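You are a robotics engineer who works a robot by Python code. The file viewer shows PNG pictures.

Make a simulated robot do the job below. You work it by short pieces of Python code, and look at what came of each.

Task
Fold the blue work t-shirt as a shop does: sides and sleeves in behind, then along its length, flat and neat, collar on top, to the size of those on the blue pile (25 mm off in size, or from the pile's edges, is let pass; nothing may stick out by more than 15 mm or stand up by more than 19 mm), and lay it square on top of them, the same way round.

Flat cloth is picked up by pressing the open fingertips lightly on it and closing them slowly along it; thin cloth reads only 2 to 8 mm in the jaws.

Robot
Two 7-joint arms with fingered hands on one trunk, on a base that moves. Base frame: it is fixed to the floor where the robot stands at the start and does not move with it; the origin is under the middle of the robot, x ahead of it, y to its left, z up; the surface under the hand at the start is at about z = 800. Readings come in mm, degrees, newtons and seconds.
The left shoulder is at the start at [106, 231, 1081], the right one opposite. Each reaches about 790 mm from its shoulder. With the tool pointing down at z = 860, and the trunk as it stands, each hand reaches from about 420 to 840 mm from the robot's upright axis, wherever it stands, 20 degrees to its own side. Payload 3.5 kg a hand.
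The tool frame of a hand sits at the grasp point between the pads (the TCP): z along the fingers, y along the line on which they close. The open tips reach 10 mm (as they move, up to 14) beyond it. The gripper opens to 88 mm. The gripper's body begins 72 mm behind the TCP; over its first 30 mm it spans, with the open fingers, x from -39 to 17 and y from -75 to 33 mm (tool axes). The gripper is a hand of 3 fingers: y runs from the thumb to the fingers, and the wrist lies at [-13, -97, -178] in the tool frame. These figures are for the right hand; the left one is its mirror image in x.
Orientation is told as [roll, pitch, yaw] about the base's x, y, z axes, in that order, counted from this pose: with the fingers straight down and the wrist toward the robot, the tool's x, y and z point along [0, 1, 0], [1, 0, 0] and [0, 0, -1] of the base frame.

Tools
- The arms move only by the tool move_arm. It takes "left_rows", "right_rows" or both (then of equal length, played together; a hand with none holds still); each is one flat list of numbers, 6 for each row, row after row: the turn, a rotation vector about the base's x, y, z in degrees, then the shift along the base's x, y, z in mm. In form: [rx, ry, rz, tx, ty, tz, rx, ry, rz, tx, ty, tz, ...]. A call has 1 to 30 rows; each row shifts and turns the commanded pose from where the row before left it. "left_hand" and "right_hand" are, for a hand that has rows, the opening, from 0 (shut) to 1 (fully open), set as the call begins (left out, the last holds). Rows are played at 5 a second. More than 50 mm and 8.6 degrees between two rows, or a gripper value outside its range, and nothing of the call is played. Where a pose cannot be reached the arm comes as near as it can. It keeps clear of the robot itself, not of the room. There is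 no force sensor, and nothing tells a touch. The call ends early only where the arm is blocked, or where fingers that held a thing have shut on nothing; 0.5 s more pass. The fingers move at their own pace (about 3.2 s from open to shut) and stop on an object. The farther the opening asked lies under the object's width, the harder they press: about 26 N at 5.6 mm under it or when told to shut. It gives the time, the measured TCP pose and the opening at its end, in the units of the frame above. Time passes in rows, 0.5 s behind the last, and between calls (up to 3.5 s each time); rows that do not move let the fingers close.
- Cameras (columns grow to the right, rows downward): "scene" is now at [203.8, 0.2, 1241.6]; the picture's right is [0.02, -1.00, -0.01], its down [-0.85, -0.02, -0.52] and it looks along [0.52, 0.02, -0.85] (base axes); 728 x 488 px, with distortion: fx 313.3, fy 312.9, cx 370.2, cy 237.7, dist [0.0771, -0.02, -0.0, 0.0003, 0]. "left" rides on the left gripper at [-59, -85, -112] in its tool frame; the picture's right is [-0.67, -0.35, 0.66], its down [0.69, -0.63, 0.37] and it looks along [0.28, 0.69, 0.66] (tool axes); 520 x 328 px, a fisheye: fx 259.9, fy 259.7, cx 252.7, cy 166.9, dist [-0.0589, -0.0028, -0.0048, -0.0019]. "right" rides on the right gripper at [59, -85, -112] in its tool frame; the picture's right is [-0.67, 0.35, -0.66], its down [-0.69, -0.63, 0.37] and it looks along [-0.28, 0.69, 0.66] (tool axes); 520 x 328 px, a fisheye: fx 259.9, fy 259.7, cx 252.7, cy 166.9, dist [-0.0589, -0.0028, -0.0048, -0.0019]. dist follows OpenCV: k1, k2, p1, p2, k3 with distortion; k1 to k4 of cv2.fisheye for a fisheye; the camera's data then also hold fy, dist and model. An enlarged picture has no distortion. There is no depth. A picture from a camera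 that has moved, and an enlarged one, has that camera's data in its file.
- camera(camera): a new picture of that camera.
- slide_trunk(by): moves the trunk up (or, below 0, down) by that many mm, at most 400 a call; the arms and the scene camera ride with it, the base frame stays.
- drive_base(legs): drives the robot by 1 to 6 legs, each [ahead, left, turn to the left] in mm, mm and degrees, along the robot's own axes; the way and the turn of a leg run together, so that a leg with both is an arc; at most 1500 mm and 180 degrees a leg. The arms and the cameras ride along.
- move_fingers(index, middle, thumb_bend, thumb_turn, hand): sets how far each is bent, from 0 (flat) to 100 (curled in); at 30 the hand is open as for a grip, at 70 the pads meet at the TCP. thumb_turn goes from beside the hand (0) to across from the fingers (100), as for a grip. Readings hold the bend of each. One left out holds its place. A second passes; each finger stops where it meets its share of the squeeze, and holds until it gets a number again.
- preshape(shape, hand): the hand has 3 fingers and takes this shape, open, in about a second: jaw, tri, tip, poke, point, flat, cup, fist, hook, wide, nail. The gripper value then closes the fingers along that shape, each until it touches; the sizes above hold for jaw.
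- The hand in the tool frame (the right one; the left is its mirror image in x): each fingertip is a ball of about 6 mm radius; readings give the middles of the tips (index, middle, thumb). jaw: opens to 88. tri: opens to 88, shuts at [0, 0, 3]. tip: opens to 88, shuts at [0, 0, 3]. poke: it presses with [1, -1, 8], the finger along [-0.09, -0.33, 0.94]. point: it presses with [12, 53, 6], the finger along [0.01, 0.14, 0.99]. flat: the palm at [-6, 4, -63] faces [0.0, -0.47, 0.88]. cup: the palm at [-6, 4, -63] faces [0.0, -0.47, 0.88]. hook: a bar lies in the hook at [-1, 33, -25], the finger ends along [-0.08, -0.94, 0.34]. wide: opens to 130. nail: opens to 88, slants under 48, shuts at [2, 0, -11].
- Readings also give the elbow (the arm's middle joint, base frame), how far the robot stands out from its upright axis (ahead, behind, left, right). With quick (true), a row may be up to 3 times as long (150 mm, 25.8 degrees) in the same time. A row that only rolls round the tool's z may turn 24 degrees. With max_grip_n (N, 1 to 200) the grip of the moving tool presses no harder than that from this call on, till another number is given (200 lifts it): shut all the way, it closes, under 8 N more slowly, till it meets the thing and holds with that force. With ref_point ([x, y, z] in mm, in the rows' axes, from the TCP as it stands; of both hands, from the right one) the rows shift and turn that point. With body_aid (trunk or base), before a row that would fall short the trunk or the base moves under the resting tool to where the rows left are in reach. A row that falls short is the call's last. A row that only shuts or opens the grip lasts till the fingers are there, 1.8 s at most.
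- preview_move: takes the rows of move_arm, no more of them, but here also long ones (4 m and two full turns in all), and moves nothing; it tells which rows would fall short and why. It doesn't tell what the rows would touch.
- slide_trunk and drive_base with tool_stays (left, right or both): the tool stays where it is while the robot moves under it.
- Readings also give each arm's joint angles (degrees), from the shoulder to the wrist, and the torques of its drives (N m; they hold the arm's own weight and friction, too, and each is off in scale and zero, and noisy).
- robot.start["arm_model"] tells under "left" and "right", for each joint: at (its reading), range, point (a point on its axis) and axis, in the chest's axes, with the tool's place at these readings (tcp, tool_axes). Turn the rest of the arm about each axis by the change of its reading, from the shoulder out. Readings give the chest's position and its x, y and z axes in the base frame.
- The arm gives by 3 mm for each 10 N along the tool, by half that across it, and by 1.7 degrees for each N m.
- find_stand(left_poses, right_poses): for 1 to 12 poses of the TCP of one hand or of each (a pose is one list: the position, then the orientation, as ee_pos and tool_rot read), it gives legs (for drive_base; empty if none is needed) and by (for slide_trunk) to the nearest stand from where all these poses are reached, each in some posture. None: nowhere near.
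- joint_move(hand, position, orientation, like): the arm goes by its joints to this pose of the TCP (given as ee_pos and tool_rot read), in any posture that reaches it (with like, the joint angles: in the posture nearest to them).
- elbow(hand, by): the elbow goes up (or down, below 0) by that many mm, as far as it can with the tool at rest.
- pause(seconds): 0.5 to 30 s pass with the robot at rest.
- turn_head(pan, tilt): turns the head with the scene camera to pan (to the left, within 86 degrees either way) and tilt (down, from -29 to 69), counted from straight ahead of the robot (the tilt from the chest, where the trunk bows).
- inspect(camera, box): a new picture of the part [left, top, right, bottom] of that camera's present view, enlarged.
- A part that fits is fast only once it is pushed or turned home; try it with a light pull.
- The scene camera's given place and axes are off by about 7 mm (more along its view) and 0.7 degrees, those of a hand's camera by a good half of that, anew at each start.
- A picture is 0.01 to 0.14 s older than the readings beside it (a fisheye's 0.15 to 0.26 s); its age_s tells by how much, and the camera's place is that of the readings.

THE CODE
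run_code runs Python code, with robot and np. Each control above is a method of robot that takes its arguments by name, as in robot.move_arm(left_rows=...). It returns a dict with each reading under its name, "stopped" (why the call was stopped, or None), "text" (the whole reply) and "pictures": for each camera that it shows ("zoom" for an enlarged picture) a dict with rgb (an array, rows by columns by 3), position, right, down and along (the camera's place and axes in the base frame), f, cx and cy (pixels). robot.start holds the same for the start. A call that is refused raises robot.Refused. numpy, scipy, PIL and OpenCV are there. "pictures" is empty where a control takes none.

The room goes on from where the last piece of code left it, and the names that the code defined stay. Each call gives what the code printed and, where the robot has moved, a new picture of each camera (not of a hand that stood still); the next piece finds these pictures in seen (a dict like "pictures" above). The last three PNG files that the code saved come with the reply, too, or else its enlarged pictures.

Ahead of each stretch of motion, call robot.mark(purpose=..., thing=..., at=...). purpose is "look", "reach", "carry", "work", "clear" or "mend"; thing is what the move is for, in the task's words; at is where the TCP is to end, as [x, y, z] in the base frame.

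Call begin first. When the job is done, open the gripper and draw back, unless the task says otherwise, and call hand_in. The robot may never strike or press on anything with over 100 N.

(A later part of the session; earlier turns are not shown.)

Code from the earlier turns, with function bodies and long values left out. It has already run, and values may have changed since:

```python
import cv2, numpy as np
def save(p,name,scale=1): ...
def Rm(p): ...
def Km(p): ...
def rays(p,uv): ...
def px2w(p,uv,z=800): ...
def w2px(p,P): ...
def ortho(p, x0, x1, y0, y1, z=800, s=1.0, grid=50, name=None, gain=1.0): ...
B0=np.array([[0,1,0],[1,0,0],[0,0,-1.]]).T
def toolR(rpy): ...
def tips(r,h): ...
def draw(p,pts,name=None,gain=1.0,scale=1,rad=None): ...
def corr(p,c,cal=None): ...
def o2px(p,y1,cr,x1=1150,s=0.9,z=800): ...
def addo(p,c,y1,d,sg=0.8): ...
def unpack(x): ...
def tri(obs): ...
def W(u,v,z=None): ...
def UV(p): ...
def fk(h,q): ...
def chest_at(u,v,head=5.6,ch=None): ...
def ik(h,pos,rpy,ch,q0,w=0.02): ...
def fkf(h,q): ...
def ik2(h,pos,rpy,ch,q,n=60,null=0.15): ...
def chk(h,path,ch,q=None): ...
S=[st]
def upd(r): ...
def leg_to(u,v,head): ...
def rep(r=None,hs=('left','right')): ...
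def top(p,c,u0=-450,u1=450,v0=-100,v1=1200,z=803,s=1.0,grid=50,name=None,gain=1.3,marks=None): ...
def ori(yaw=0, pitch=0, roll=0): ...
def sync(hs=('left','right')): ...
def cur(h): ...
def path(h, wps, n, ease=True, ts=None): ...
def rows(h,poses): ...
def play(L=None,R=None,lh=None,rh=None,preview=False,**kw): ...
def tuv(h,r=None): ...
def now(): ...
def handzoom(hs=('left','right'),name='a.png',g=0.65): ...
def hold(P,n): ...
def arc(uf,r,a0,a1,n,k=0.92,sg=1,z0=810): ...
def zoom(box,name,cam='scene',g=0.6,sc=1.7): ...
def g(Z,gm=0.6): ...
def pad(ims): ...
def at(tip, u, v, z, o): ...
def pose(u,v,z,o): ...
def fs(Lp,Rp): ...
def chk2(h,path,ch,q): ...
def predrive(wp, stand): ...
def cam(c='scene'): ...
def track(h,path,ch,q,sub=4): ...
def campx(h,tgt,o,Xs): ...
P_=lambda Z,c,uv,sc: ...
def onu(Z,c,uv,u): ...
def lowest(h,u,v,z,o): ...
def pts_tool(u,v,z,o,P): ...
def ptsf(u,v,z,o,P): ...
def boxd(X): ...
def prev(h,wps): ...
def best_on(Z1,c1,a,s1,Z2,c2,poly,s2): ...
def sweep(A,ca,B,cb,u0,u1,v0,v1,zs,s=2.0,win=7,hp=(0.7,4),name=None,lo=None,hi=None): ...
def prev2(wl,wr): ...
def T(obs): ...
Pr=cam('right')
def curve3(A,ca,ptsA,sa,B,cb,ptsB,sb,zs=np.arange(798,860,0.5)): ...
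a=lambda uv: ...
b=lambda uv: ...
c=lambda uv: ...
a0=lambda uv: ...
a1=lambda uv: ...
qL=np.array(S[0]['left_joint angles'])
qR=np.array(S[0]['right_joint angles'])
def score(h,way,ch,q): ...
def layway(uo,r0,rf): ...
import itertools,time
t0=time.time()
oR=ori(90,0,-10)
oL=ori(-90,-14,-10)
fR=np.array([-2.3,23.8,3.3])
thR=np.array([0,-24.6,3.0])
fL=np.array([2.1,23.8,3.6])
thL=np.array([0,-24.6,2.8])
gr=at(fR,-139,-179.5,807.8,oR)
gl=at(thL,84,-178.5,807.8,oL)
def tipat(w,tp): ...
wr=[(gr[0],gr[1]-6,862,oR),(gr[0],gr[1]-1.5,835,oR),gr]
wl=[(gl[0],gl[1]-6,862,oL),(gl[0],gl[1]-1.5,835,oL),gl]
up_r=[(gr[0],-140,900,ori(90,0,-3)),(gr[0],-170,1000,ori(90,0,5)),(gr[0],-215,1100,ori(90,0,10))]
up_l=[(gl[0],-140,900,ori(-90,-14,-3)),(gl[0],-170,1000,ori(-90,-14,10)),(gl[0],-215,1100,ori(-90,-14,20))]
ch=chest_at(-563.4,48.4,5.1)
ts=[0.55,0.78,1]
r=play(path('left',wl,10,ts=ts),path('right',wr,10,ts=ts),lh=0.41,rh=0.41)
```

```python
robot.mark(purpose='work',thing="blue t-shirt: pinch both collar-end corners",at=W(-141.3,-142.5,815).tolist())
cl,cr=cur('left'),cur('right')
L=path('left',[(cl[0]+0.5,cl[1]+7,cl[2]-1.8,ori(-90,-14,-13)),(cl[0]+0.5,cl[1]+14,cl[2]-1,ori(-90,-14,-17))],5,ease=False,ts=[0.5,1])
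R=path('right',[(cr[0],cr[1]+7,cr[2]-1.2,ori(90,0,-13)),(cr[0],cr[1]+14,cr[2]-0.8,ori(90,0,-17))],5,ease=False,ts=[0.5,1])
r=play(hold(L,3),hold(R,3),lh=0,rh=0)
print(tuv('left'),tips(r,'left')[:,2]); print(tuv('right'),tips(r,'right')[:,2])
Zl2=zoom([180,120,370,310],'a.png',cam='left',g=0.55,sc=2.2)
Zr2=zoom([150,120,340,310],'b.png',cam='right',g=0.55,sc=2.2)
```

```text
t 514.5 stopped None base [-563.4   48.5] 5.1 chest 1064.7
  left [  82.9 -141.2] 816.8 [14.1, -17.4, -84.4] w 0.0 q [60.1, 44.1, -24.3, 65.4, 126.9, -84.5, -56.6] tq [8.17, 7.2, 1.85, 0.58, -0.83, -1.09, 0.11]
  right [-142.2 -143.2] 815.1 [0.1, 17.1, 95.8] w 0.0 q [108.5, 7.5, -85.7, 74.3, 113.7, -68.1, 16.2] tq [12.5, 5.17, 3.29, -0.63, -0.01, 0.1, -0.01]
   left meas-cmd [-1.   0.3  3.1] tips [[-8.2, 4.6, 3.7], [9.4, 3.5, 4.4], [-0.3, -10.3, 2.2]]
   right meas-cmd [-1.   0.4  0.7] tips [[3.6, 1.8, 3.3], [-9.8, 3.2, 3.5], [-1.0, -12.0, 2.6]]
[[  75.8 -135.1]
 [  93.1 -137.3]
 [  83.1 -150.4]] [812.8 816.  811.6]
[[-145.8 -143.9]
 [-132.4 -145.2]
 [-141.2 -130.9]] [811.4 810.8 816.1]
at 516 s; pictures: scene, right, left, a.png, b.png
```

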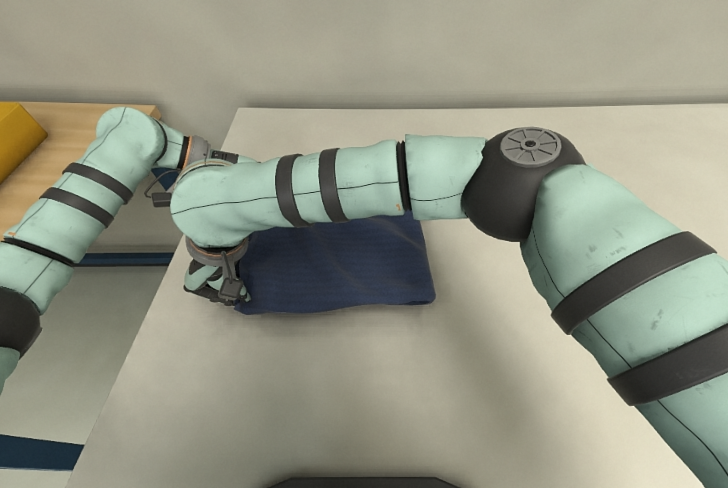

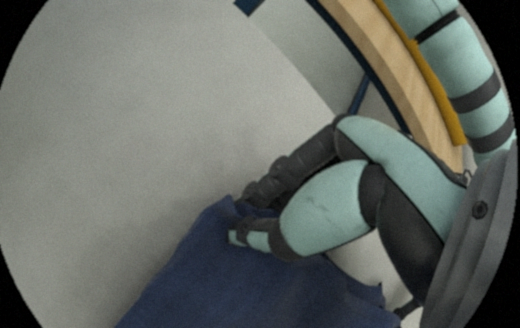

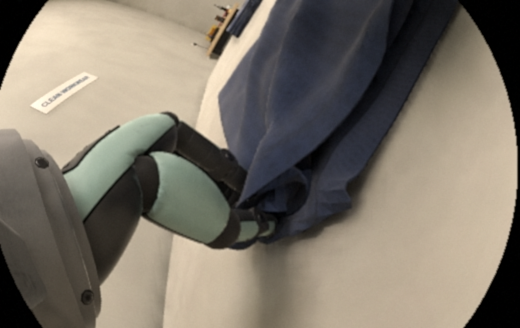

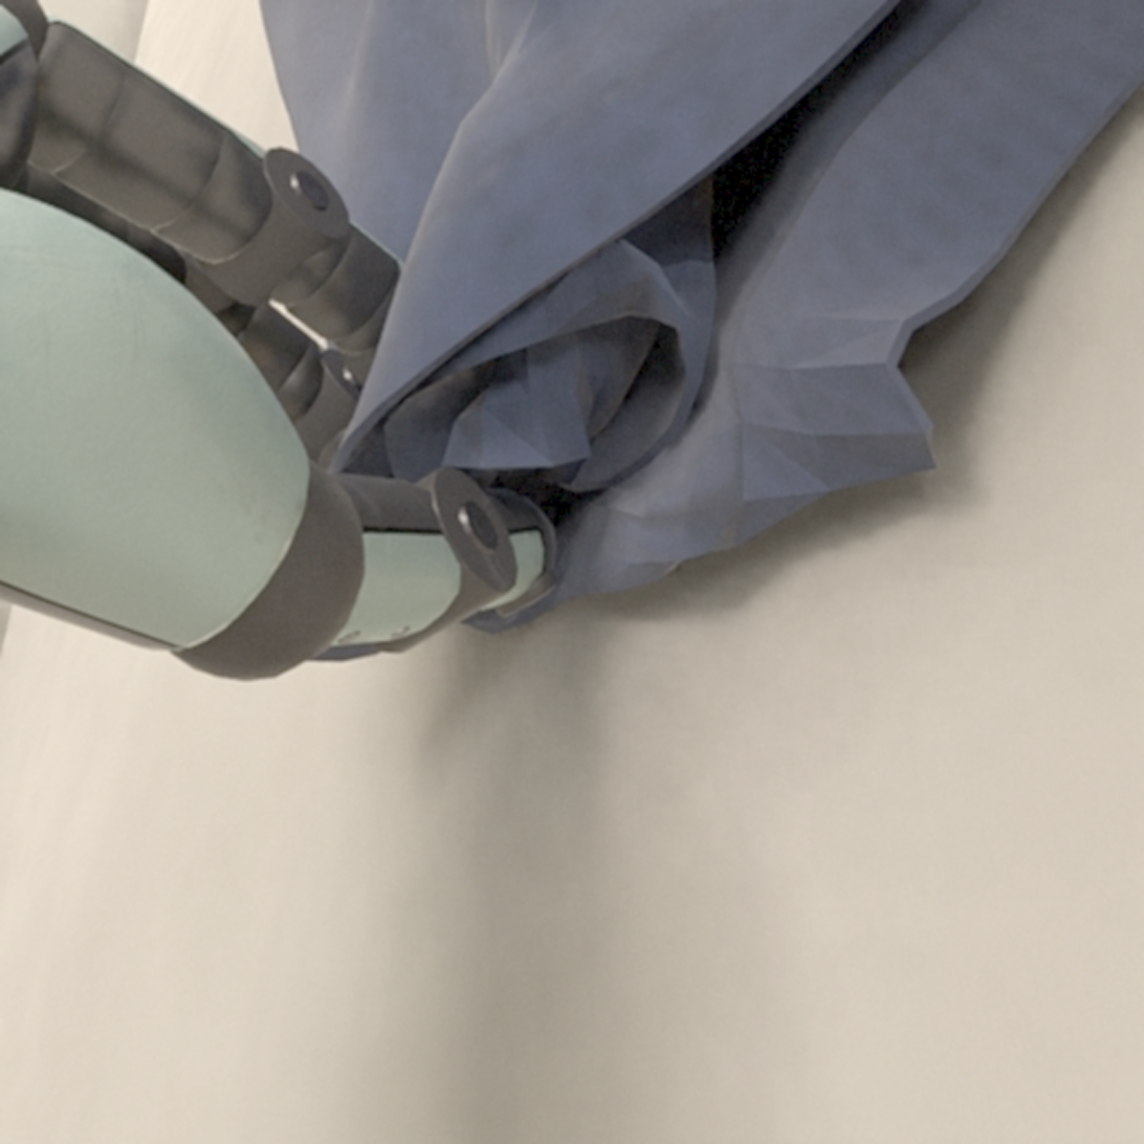

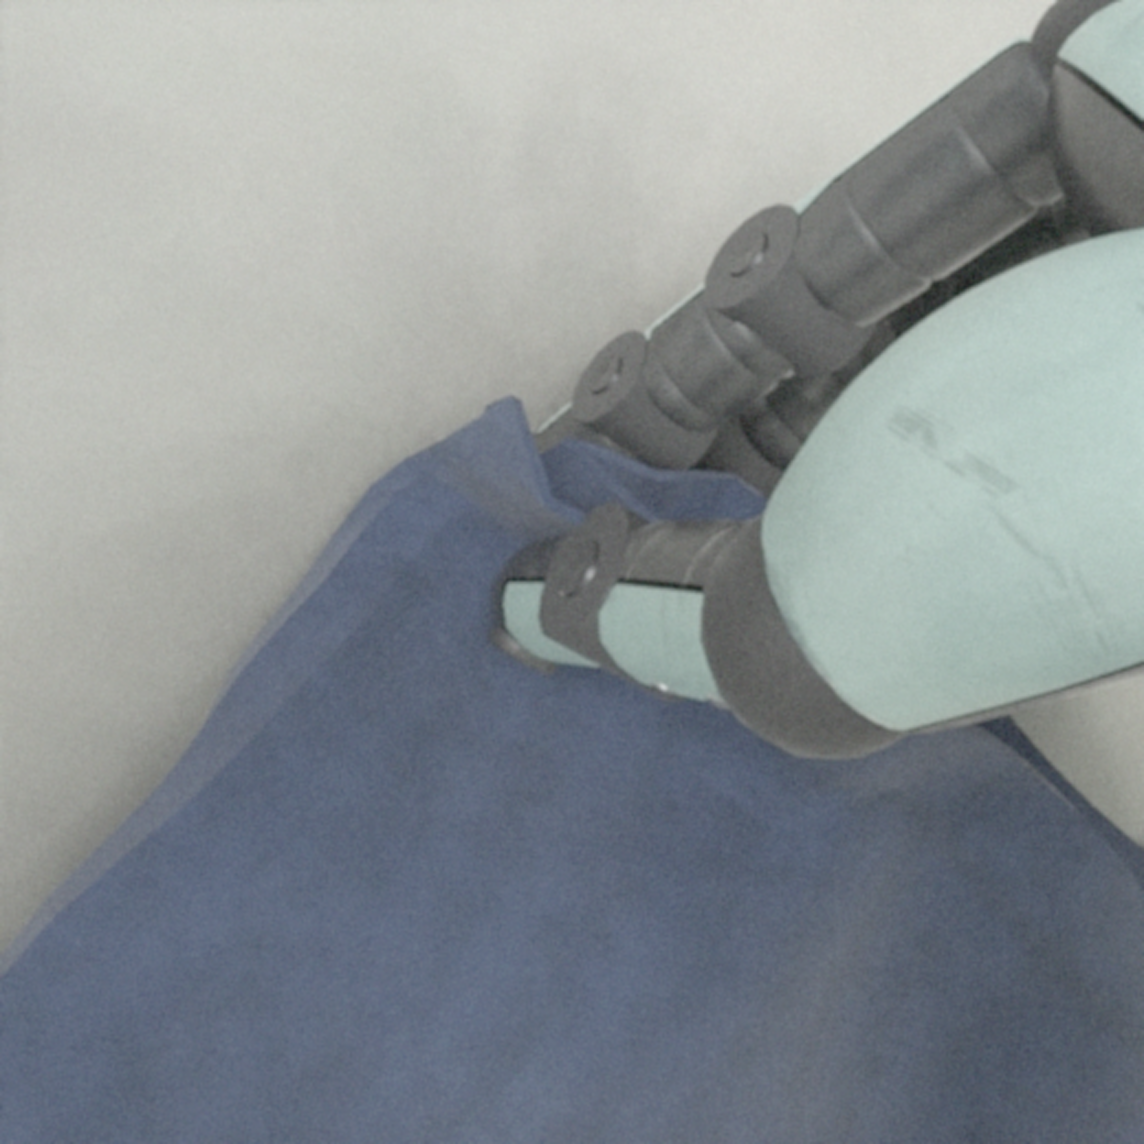

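```python
q=corr(Zl2,'left')
for uv in [(470,625),(530,622),(600,595),(680,568),(735,545),(810,500),(933,467)]:
    print(uv,[(z,UV(px2w(q,[np.array(uv)/2.2],z)[0]).round(0).tolist()) for z in (803,807,811)])
print([ (k,v) for k,v in S[0].items() if 'elbow' in k]); print(UV(np.array(S[0]['left_elbow'])))
Zs2=zoom([175,255,275,325],'a.png',cam='scene',g=0.55,sc=1.9)
Zl3=zoom([370,0,520,110],'b.png',cam='left',g=0.55,sc=2.2)
```

```text
(470, 625) [(803, [103.0, -144.0]), (807, [98.0, -149.0]), (811, [93.0, -155.0])]
(530, 622) [(803, [91.0, -153.0]), (807, [87.0, -158.0]), (811, [82.0, -163.0])]
(600, 595) [(803, [79.0, -159.0]), (807, [75.0, -164.0]), (811, [71.0, -169.0])]
(680, 568) [(803, [66.0, -166.0]), (807, [63.0, -170.0]), (811, [60.0, -174.0])]
(735, 545) [(803, [59.0, -169.0]), (807, [56.0, -173.0]), (811, [53.0, -178.0])]
(810, 500) [(803, [49.0, -172.0]), (807, [46.0, -176.0]), (811, [44.0, -180.0])]
(933, 467) [(803, [37.0, -180.0]), (807, [35.0, -183.0]), (811, [33.0, -187.0])]
[('left_elbow', [372.0, 389.0, 930.0]), ('right_elbow', [483.0, -123.0, 1073.0])]
[-231.1 -343.2]
at 516 s; pictures: a.png, b.png
```

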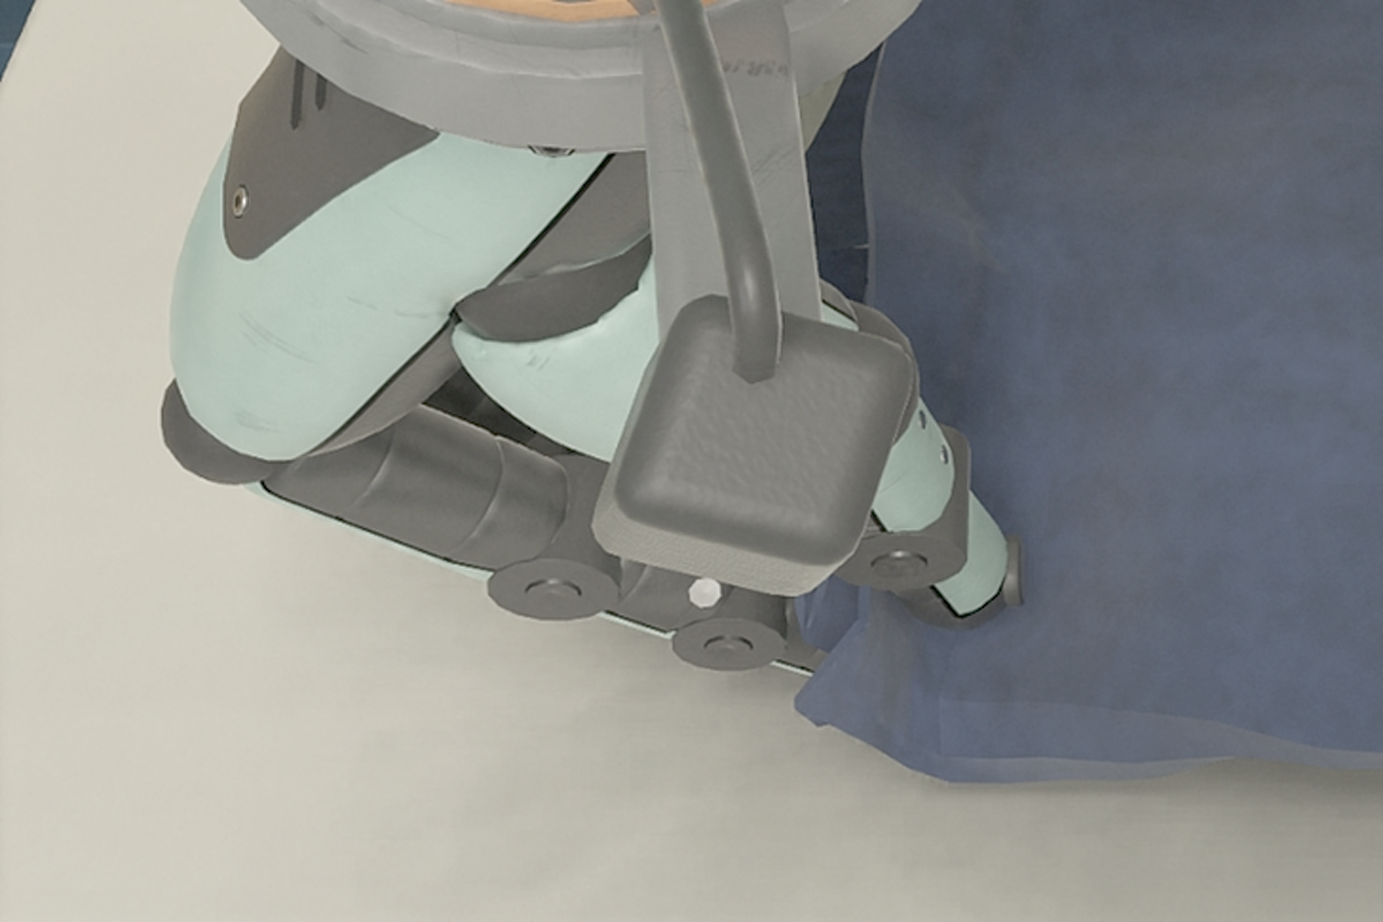

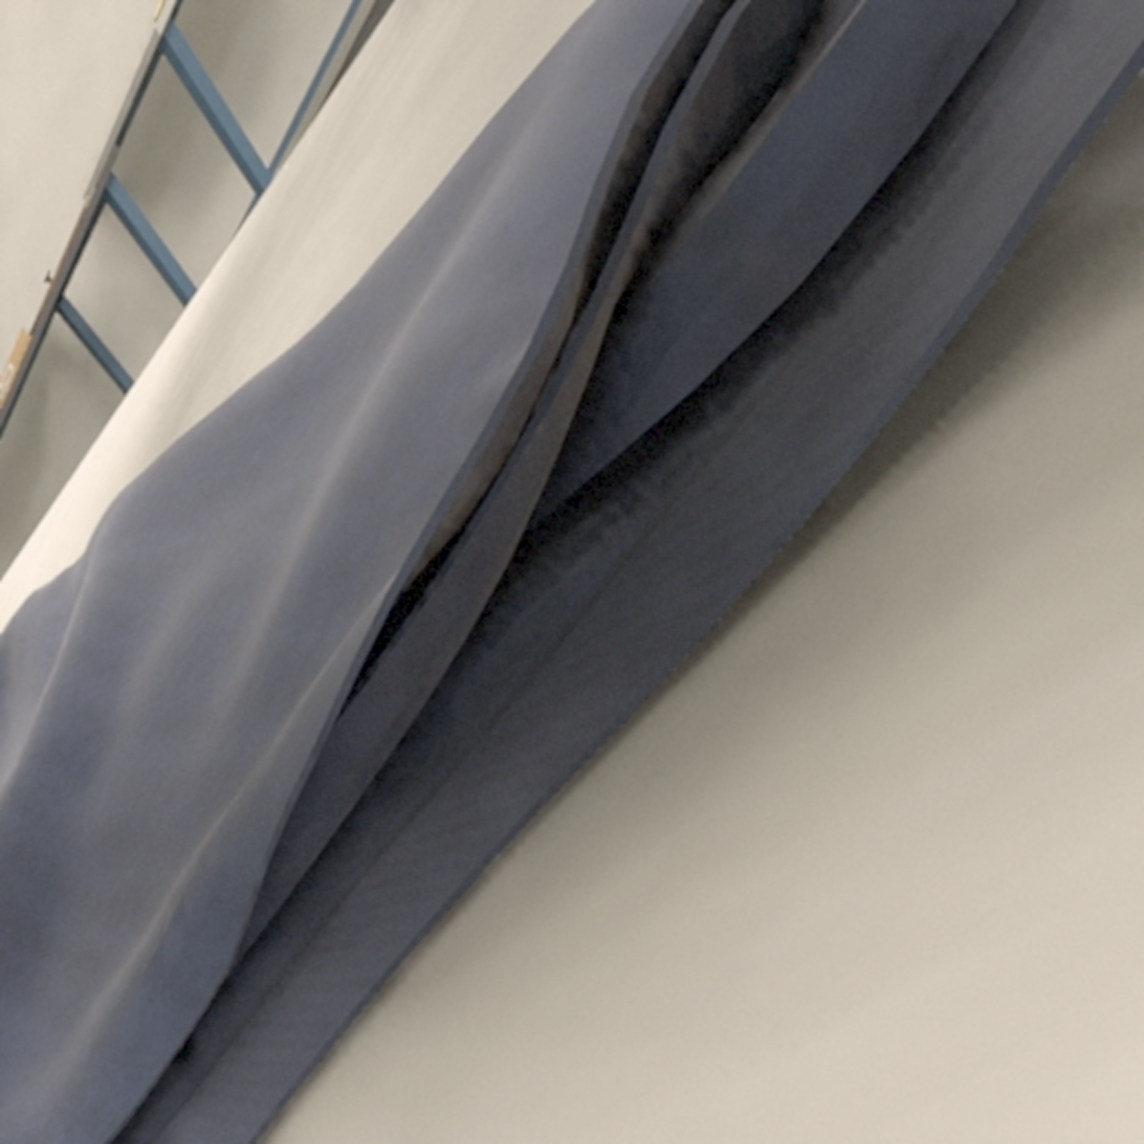

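```python
oL=ori(-90,-14,-17); thL=np.array([0,-22.5,2.8]); fL=np.array([2.1,21.7,3.6])
g1=at(thL,81,-172.5,813,oL); g2=at(thL,81,-171.0,805.8,oL)
print(g2[:3],tipat(g2,fL))
robot.mark(purpose='mend',thing="blue t-shirt's far shoulder corner",at=W(*g2[:3]).tolist())
L=path('left',[g1,g2],8,ease=False,ts=[5/8,1])
r=play(L,None,lh=0.36)
print(tuv('left'),tips(r,'left')[:,2])
Zl2=zoom([190,130,370,310],'a.png',cam='left',g=0.55,sc=2.2)
```

```text
(np.float64(80.32261869232093), np.float64(-150.27746663444591), np.float64(814.9764789259009)) [  83.2 -128.7  818.5]
t 518.1 stopped None base [-563.4   48.4] 5.1 chest 1064.7
  left [  79.6 -153. ] 816.8 [14.1, -17.1, -84.3] w 32.4 q [59.3, 45.2, -23.7, 65.9, 127.7, -85.4, -56.6] tq [10.45, 5.73, 3.34, 2.27, 0.08, 0.11, 0.16]
   left meas-cmd [-1.   2.6  1.8] tips [[-5.0, 22.0, 2.8], [9.4, 23.3, 2.8], [0.3, -22.0, 1.4]]
[[  75.5 -130.8]
 [  89.4 -130.6]
 [  80.2 -173.6]] [819.5 823.2 809.1]
at 518 s; pictures: scene, left, a.png
```

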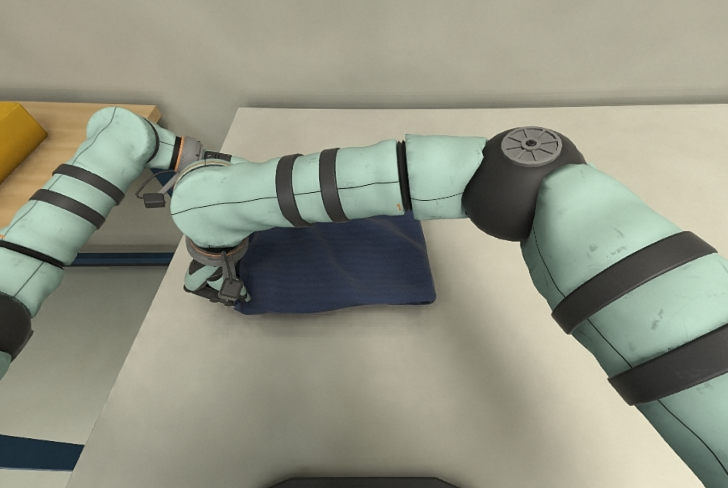

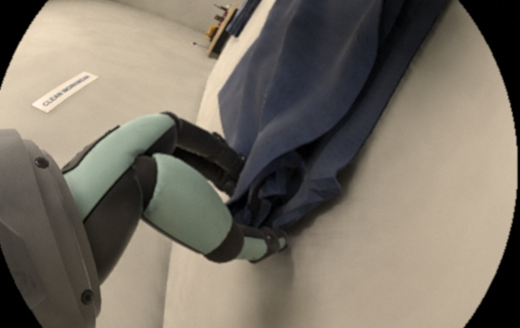

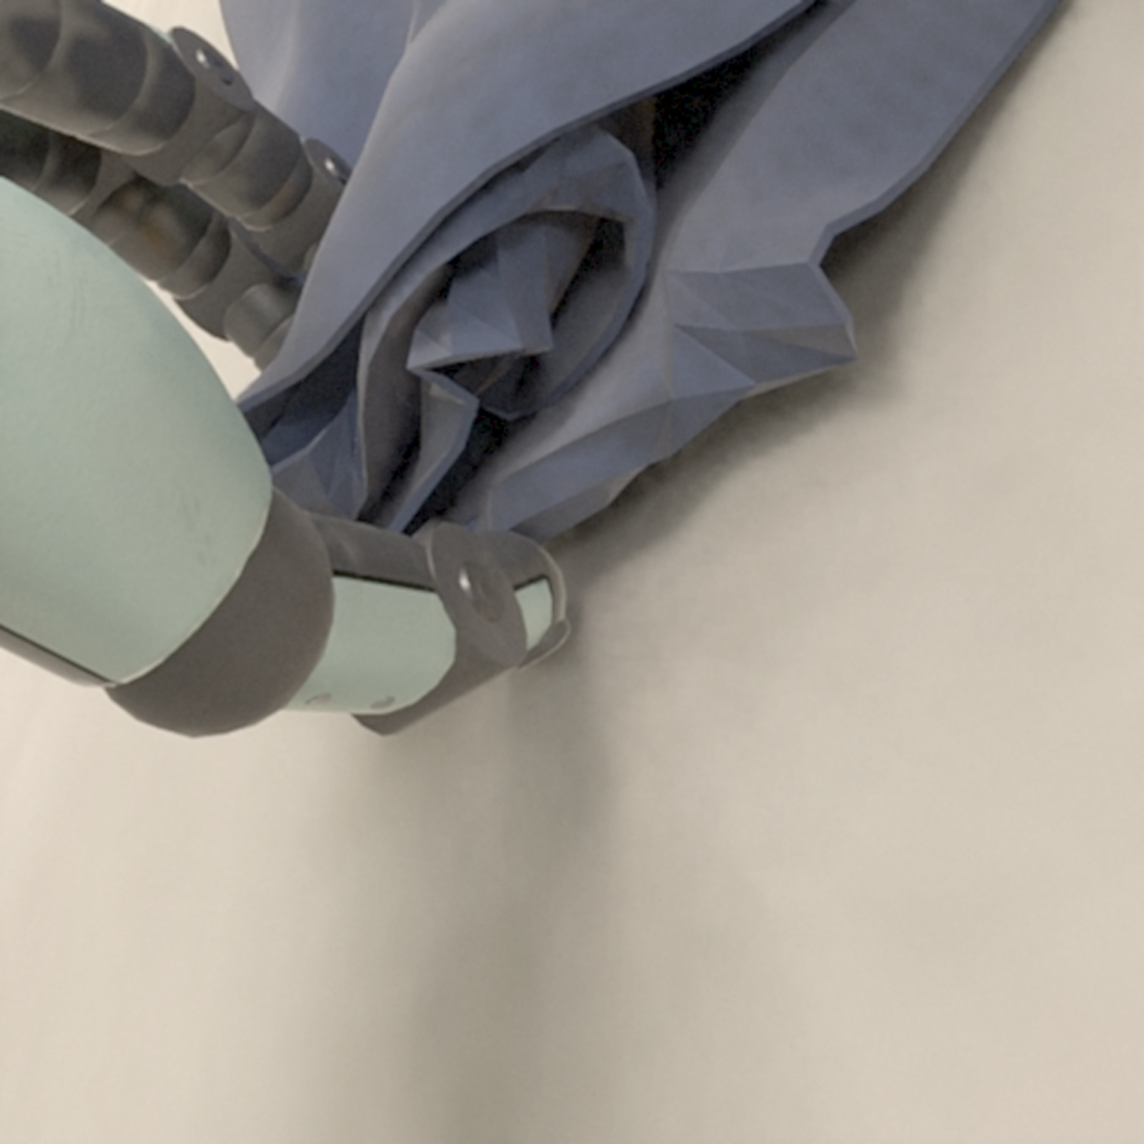

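```python
q=corr(seen['scene'],'scene')
for z in (800,850,880,900,930):
    print(z,[UV(p).round(0).tolist() for p in px2w(q,[(157,106),(60,245),(0,322)],z)])
# right-camera view of the bench's near top corner and edge, from the earlier picture
qr=corr(Pr,'right')
for z in (800,850,880,900,930):
    print(z,[UV(p).round(0).tolist() for p in px2w(qr,np.array([(445,0),(600,150),(755,295)])/2.4,z)])
print(UV(np.array(S[0]['left_elbow'])),S[0]['left_elbow'][2])
```

```text
800 [[399.0, -474.0], [-29.0, -468.0], [-164.0, -473.0]]
850 [[316.0, -417.0], [-65.0, -412.0], [-185.0, -416.0]]
880 [[267.0, -382.0], [-87.0, -378.0], [-198.0, -381.0]]
900 [[233.0, -359.0], [-101.0, -355.0], [-207.0, -358.0]]
930 [[184.0, -325.0], [-123.0, -321.0], [-219.0, -324.0]]
800 [[-348.0, -478.0], [-199.0, -462.0], [-49.0, -477.0]]
850 [[-316.0, -380.0], [-206.0, -368.0], [-97.0, -379.0]]
880 [[-296.0, -321.0], [-211.0, -312.0], [-125.0, -320.0]]
900 [[-283.0, -282.0], [-213.0, -274.0], [-144.0, -281.0]]
930 [[-263.0, -223.0], [-218.0, -218.0], [-173.0, -223.0]]
[-235.5 -349.6] 931.0
at 518 s; pictures: none, as the robot has not moved
```

```python
def wp_s(s,ro,zt=805.8,vf=-128.7,u=81):
    o=ori(-90,-14,ro); th=np.array([0,-s/2-0.4,2.6]); vt=vf-s*np.cos(np.radians(ro))
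    return at(th,u,vt,zt,o)
w=[wp_s(38,-18),wp_s(30,-20.5),wp_s(22,-24),wp_s(16,-27,zt=806.5)]
print(prev('left',w)); print(lowest('left',*w[-1])); print([np.round(x[:3],1) for x in w], cur('left'))
robot.mark(purpose='mend',thing="blue t-shirt's far shoulder corner: pinch with the hem",at=W(*w[-1][:3]).tolist())
L=path('left',w,5,ease=False,ts=[6/28,14/28,22/28,1])
r=play(hold(L,3),None,lh=0)
print(tuv('left'),tips(r,'left')[:,2])
Zl2=zoom([190,130,370,310],'a.png',cam='left',g=0.55,sc=2.2)
```

```text
every row is in reach
{'cam': [-4.0, -255.0, 858.0], 'wrist': [50.0, -303.0, 925.0], 'heel': [46.0, -233.0, 837.0], 'heel2': [101.0, -239.0, 849.0]}
[array([  80.4, -147.2,  814.2]), array([  80.4, -143.3,  813.6]), array([  80.4, -139.4,  812.7]), array([  80.4, -136.6,  812.6])] [  80.3 -150.3  815. ]
t 520.0 stopped None base [-563.4   48.4] 5.1 chest 1064.5
  left [  79.8 -139. ] 814.9 [14.0, -27.0, -84.2] w 1.5 q [57.0, 41.7, -19.4, 62.3, 133.6, -85.2, -61.8] tq [9.1, 5.36, 2.54, 1.89, -0.31, -0.29, 0.12]
   left meas-cmd [-0.8  2.3  2.3] tips [[-2.9, 6.0, 3.8], [7.7, 5.4, 4.0], [1.1, -10.3, 2.6]]
[[  78.  -131.6]
 [  88.3 -133.3]
 [  81.5 -147.1]] [813.7 815.6 808.2]
at 520 s; pictures: scene, left, a.png
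```

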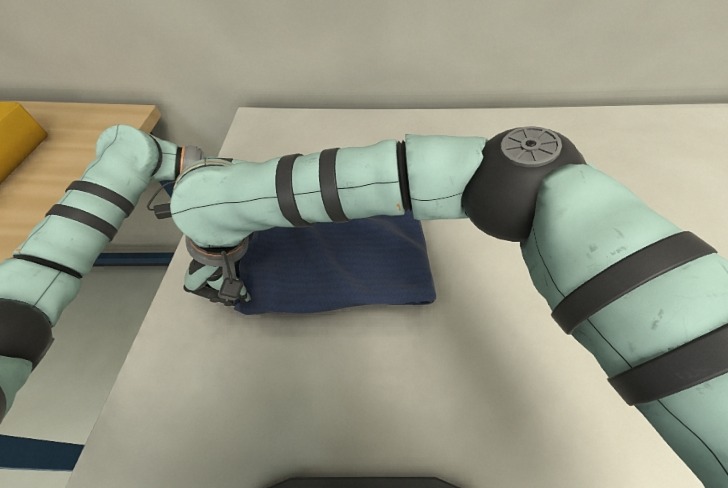

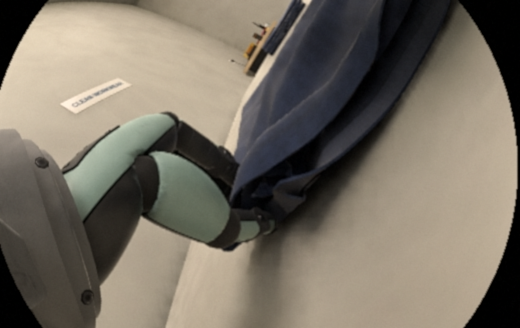

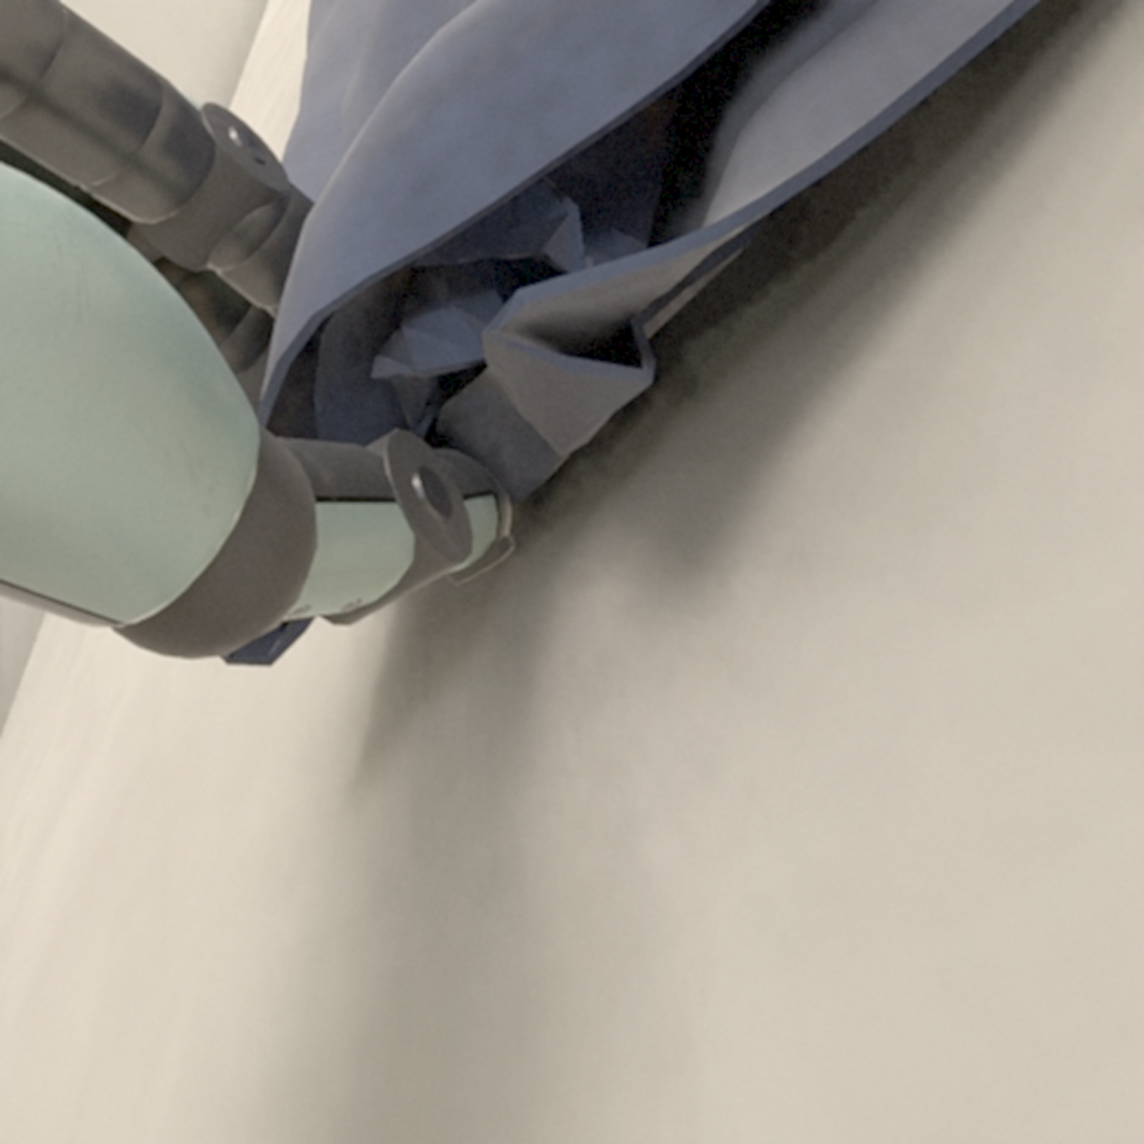

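```python
robot.mark(purpose='carry',thing="blue t-shirt (lift by the collar end)",at=W(-143,-140,890).tolist())
L=path('left',[(81,-137,835,ori(-90,-14,-24)),(83,-137,890,ori(-90,-14,-12))],8)
R=path('right',[(-141.5,-141,835,ori(90,0,-16)),(-143,-141,890,ori(90,0,-10))],8)
r=play(L,R)
Zl2=zoom([190,0,520,328],'a.png',cam='left',g=0.55,sc=2.2)
Zs2=zoom([150,130,450,330],'b.png',cam='scene',g=0.55,sc=1.9)
```

```text
t 522.3 stopped None base [-563.4   48.4] 5.1 chest 1063.9
  left [  82.8 -139.2] 889.3 [13.8, -12.1, -84.1] w 0.0 q [67.6, 49.3, -27.1, 71.8, 127.0, -89.1, -43.1] tq [13.27, 6.74, 5.86, 2.02, 0.57, 0.4, 0.1]
  right [-142.9 -142.5] 889.6 [0.0, 10.3, 95.9] w 0.0 q [113.3, 15.3, -80.3, 82.7, 116.6, -66.7, 17.9] tq [13.84, 5.51, 4.4, -0.84, 0.12, 0.3, 0.01]
   left meas-cmd [-0.4  2.2 -0.7] tips [[-5.3, 6.1, 2.8], [9.4, 3.7, 4.0], [-0.6, -9.7, 3.3]]
   right meas-cmd [-0.   1.5 -0.4] tips [[4.9, 2.5, 2.5], [-9.8, 3.2, 3.5], [-0.2, -10.8, 2.8]]
at 523 s; pictures: scene, right, left, a.png, b.png
```

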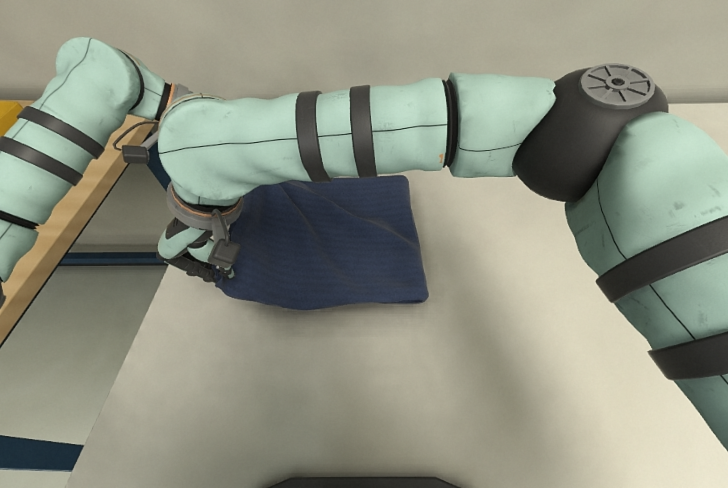

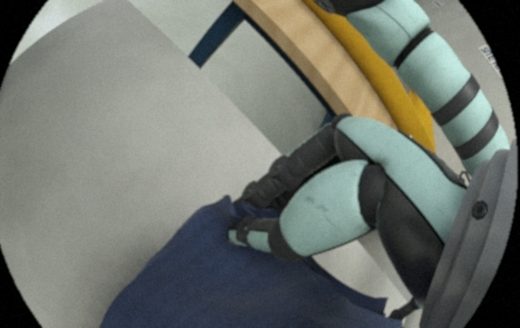

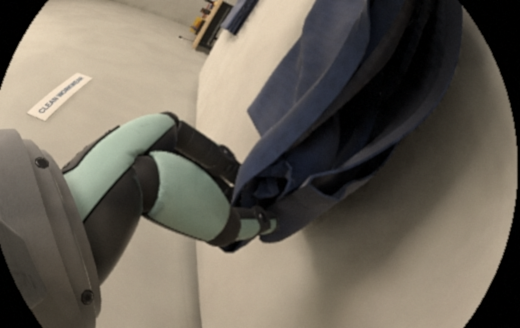

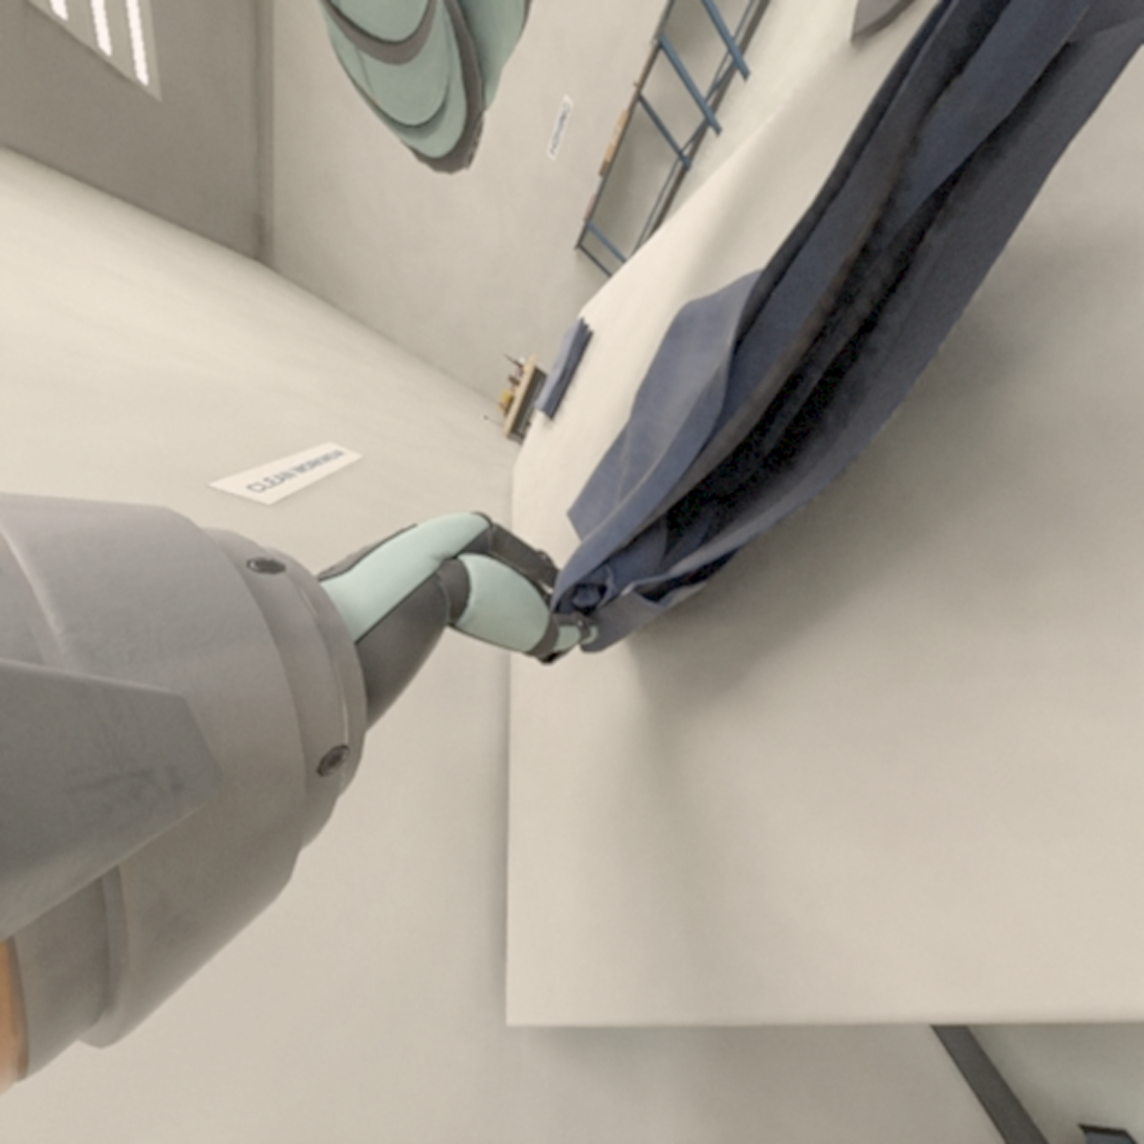

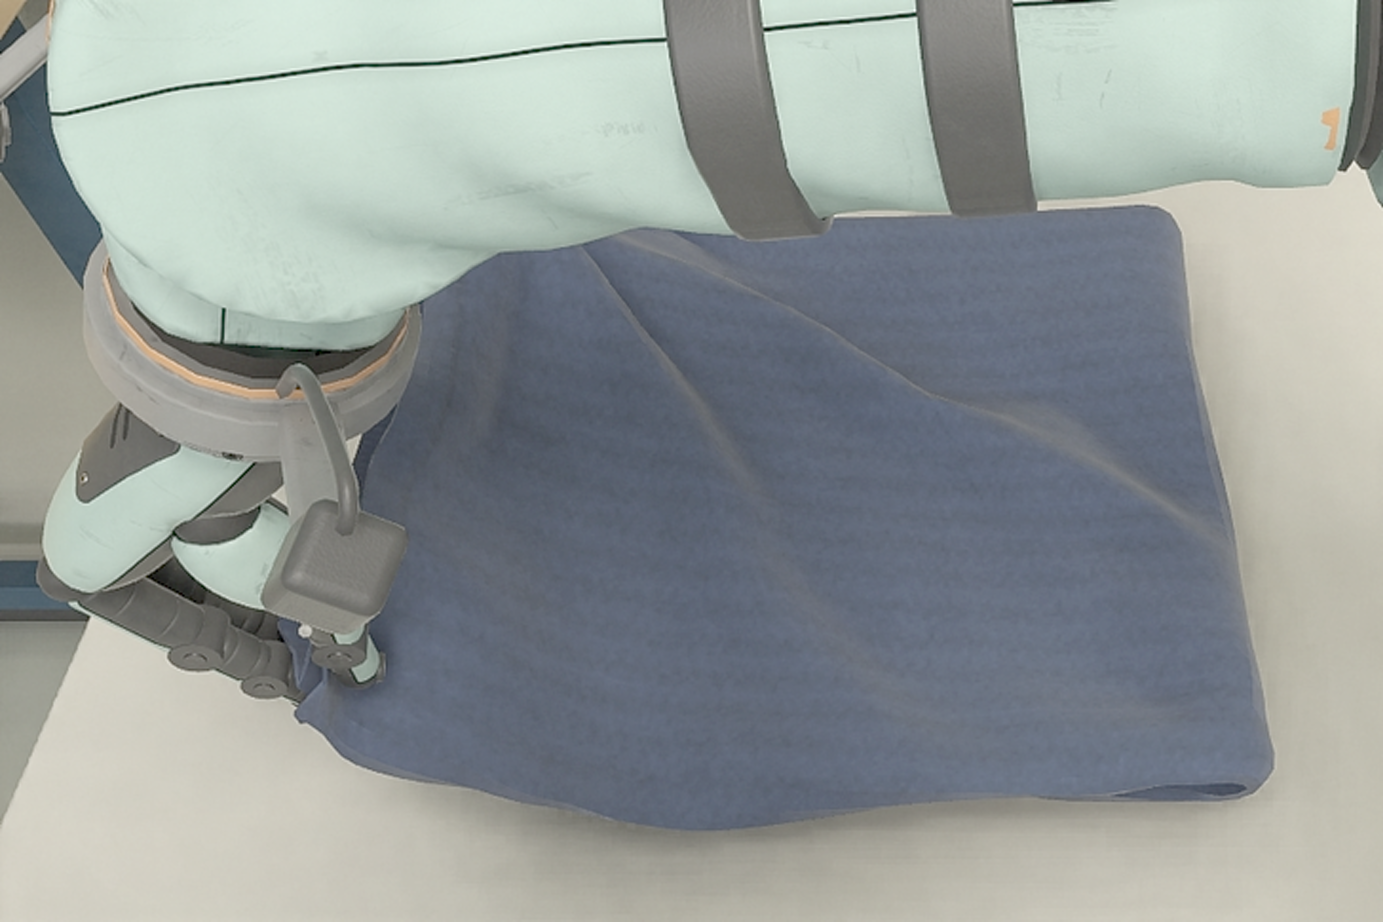

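```python
wl=[(86,-150,960,ori(-90,-14,0)),(86,-172,1040,ori(-90,-14,10)),(86,-190,1100,ori(-90,-14,16))]
wr=[(-145.5,-152,960,ori(90,0,-2)),(-145.5,-173,1040,ori(90,0,5)),(-145.5,-190,1100,ori(90,0,9))]
print(prev2(wl,wr))
robot.mark(purpose='carry',thing="blue t-shirt to the blue pile",at=W(*wr[-1][:3]).tolist())
ts=[0.34,0.72,1]
r=play(path('left',wl,16,ts=ts),path('right',wr,16,ts=ts))
```

```text
every row is in reach
t 526.3 stopped None base [-563.4   48.4] 5.1 chest 1065.5
  left [  86.1 -192.4] 1099.2 [13.8, 16.0, -84.6] w 0.0 q [107.0, 52.4, -45.1, 52.4, 140.0, -128.4, -21.1] tq [13.97, 4.31, 4.89, 1.04, 0.23, 0.36, 0.15]
  right [-145.3 -191.3] 1099.0 [0.0, -9.0, 95.8] w 0.0 q [124.2, 18.4, -62.7, 74.5, 127.5, -68.4, 14.8] tq [12.88, 8.14, 4.27, -0.81, 0.04, 0.61, 0.04]
   left meas-cmd [-0.1  2.4 -0.8] tips [[-5.3, 6.1, 2.8], [9.9, 3.7, 3.9], [-0.6, -9.7, 3.3]]
   right meas-cmd [ 0.   1.3 -1. ] tips [[4.9, 2.5, 2.5], [-9.0, 3.0, 3.9], [-0.2, -10.8, 2.8]]
at 526 s; pictures: scene, right, left
```

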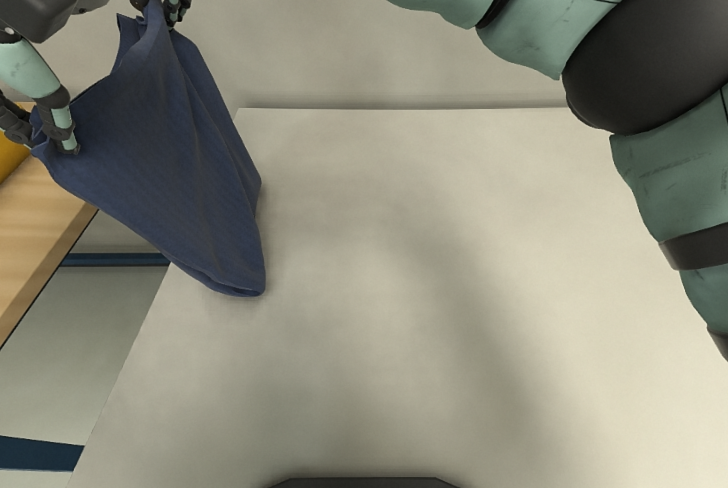

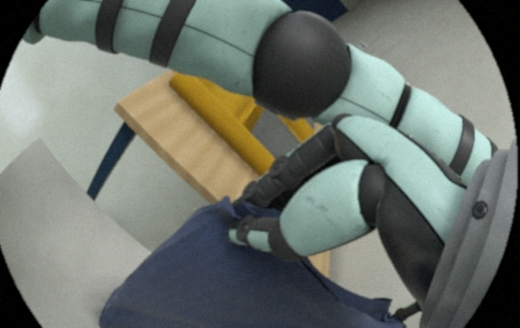

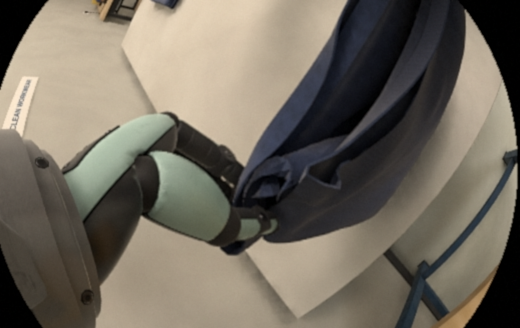

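```python
Zh=zoom([0,0,330,310],'a.png',cam='scene',g=0.55,sc=1.9)
Zl2=zoom([220,0,500,280],'b.png',cam='left',g=0.55,sc=2.2)
q=corr(seen['scene'],'scene')
for uv in [(262,180),(265,292),(240,297)]: print([(z,UV(px2w(q,[uv],z)[0]).round(0).tolist()) for z in (801,810,820)])
```

```text
[(801, [137.0, -168.0]), (810, [127.0, -163.0]), (820, [116.0, -158.0])]
[(801, [-122.0, -112.0]), (810, [-126.0, -109.0]), (820, [-132.0, -105.0])]
[(801, [-130.0, -149.0]), (810, [-134.0, -145.0]), (820, [-139.0, -141.0])]
at 527 s; pictures: a.png, b.png
```

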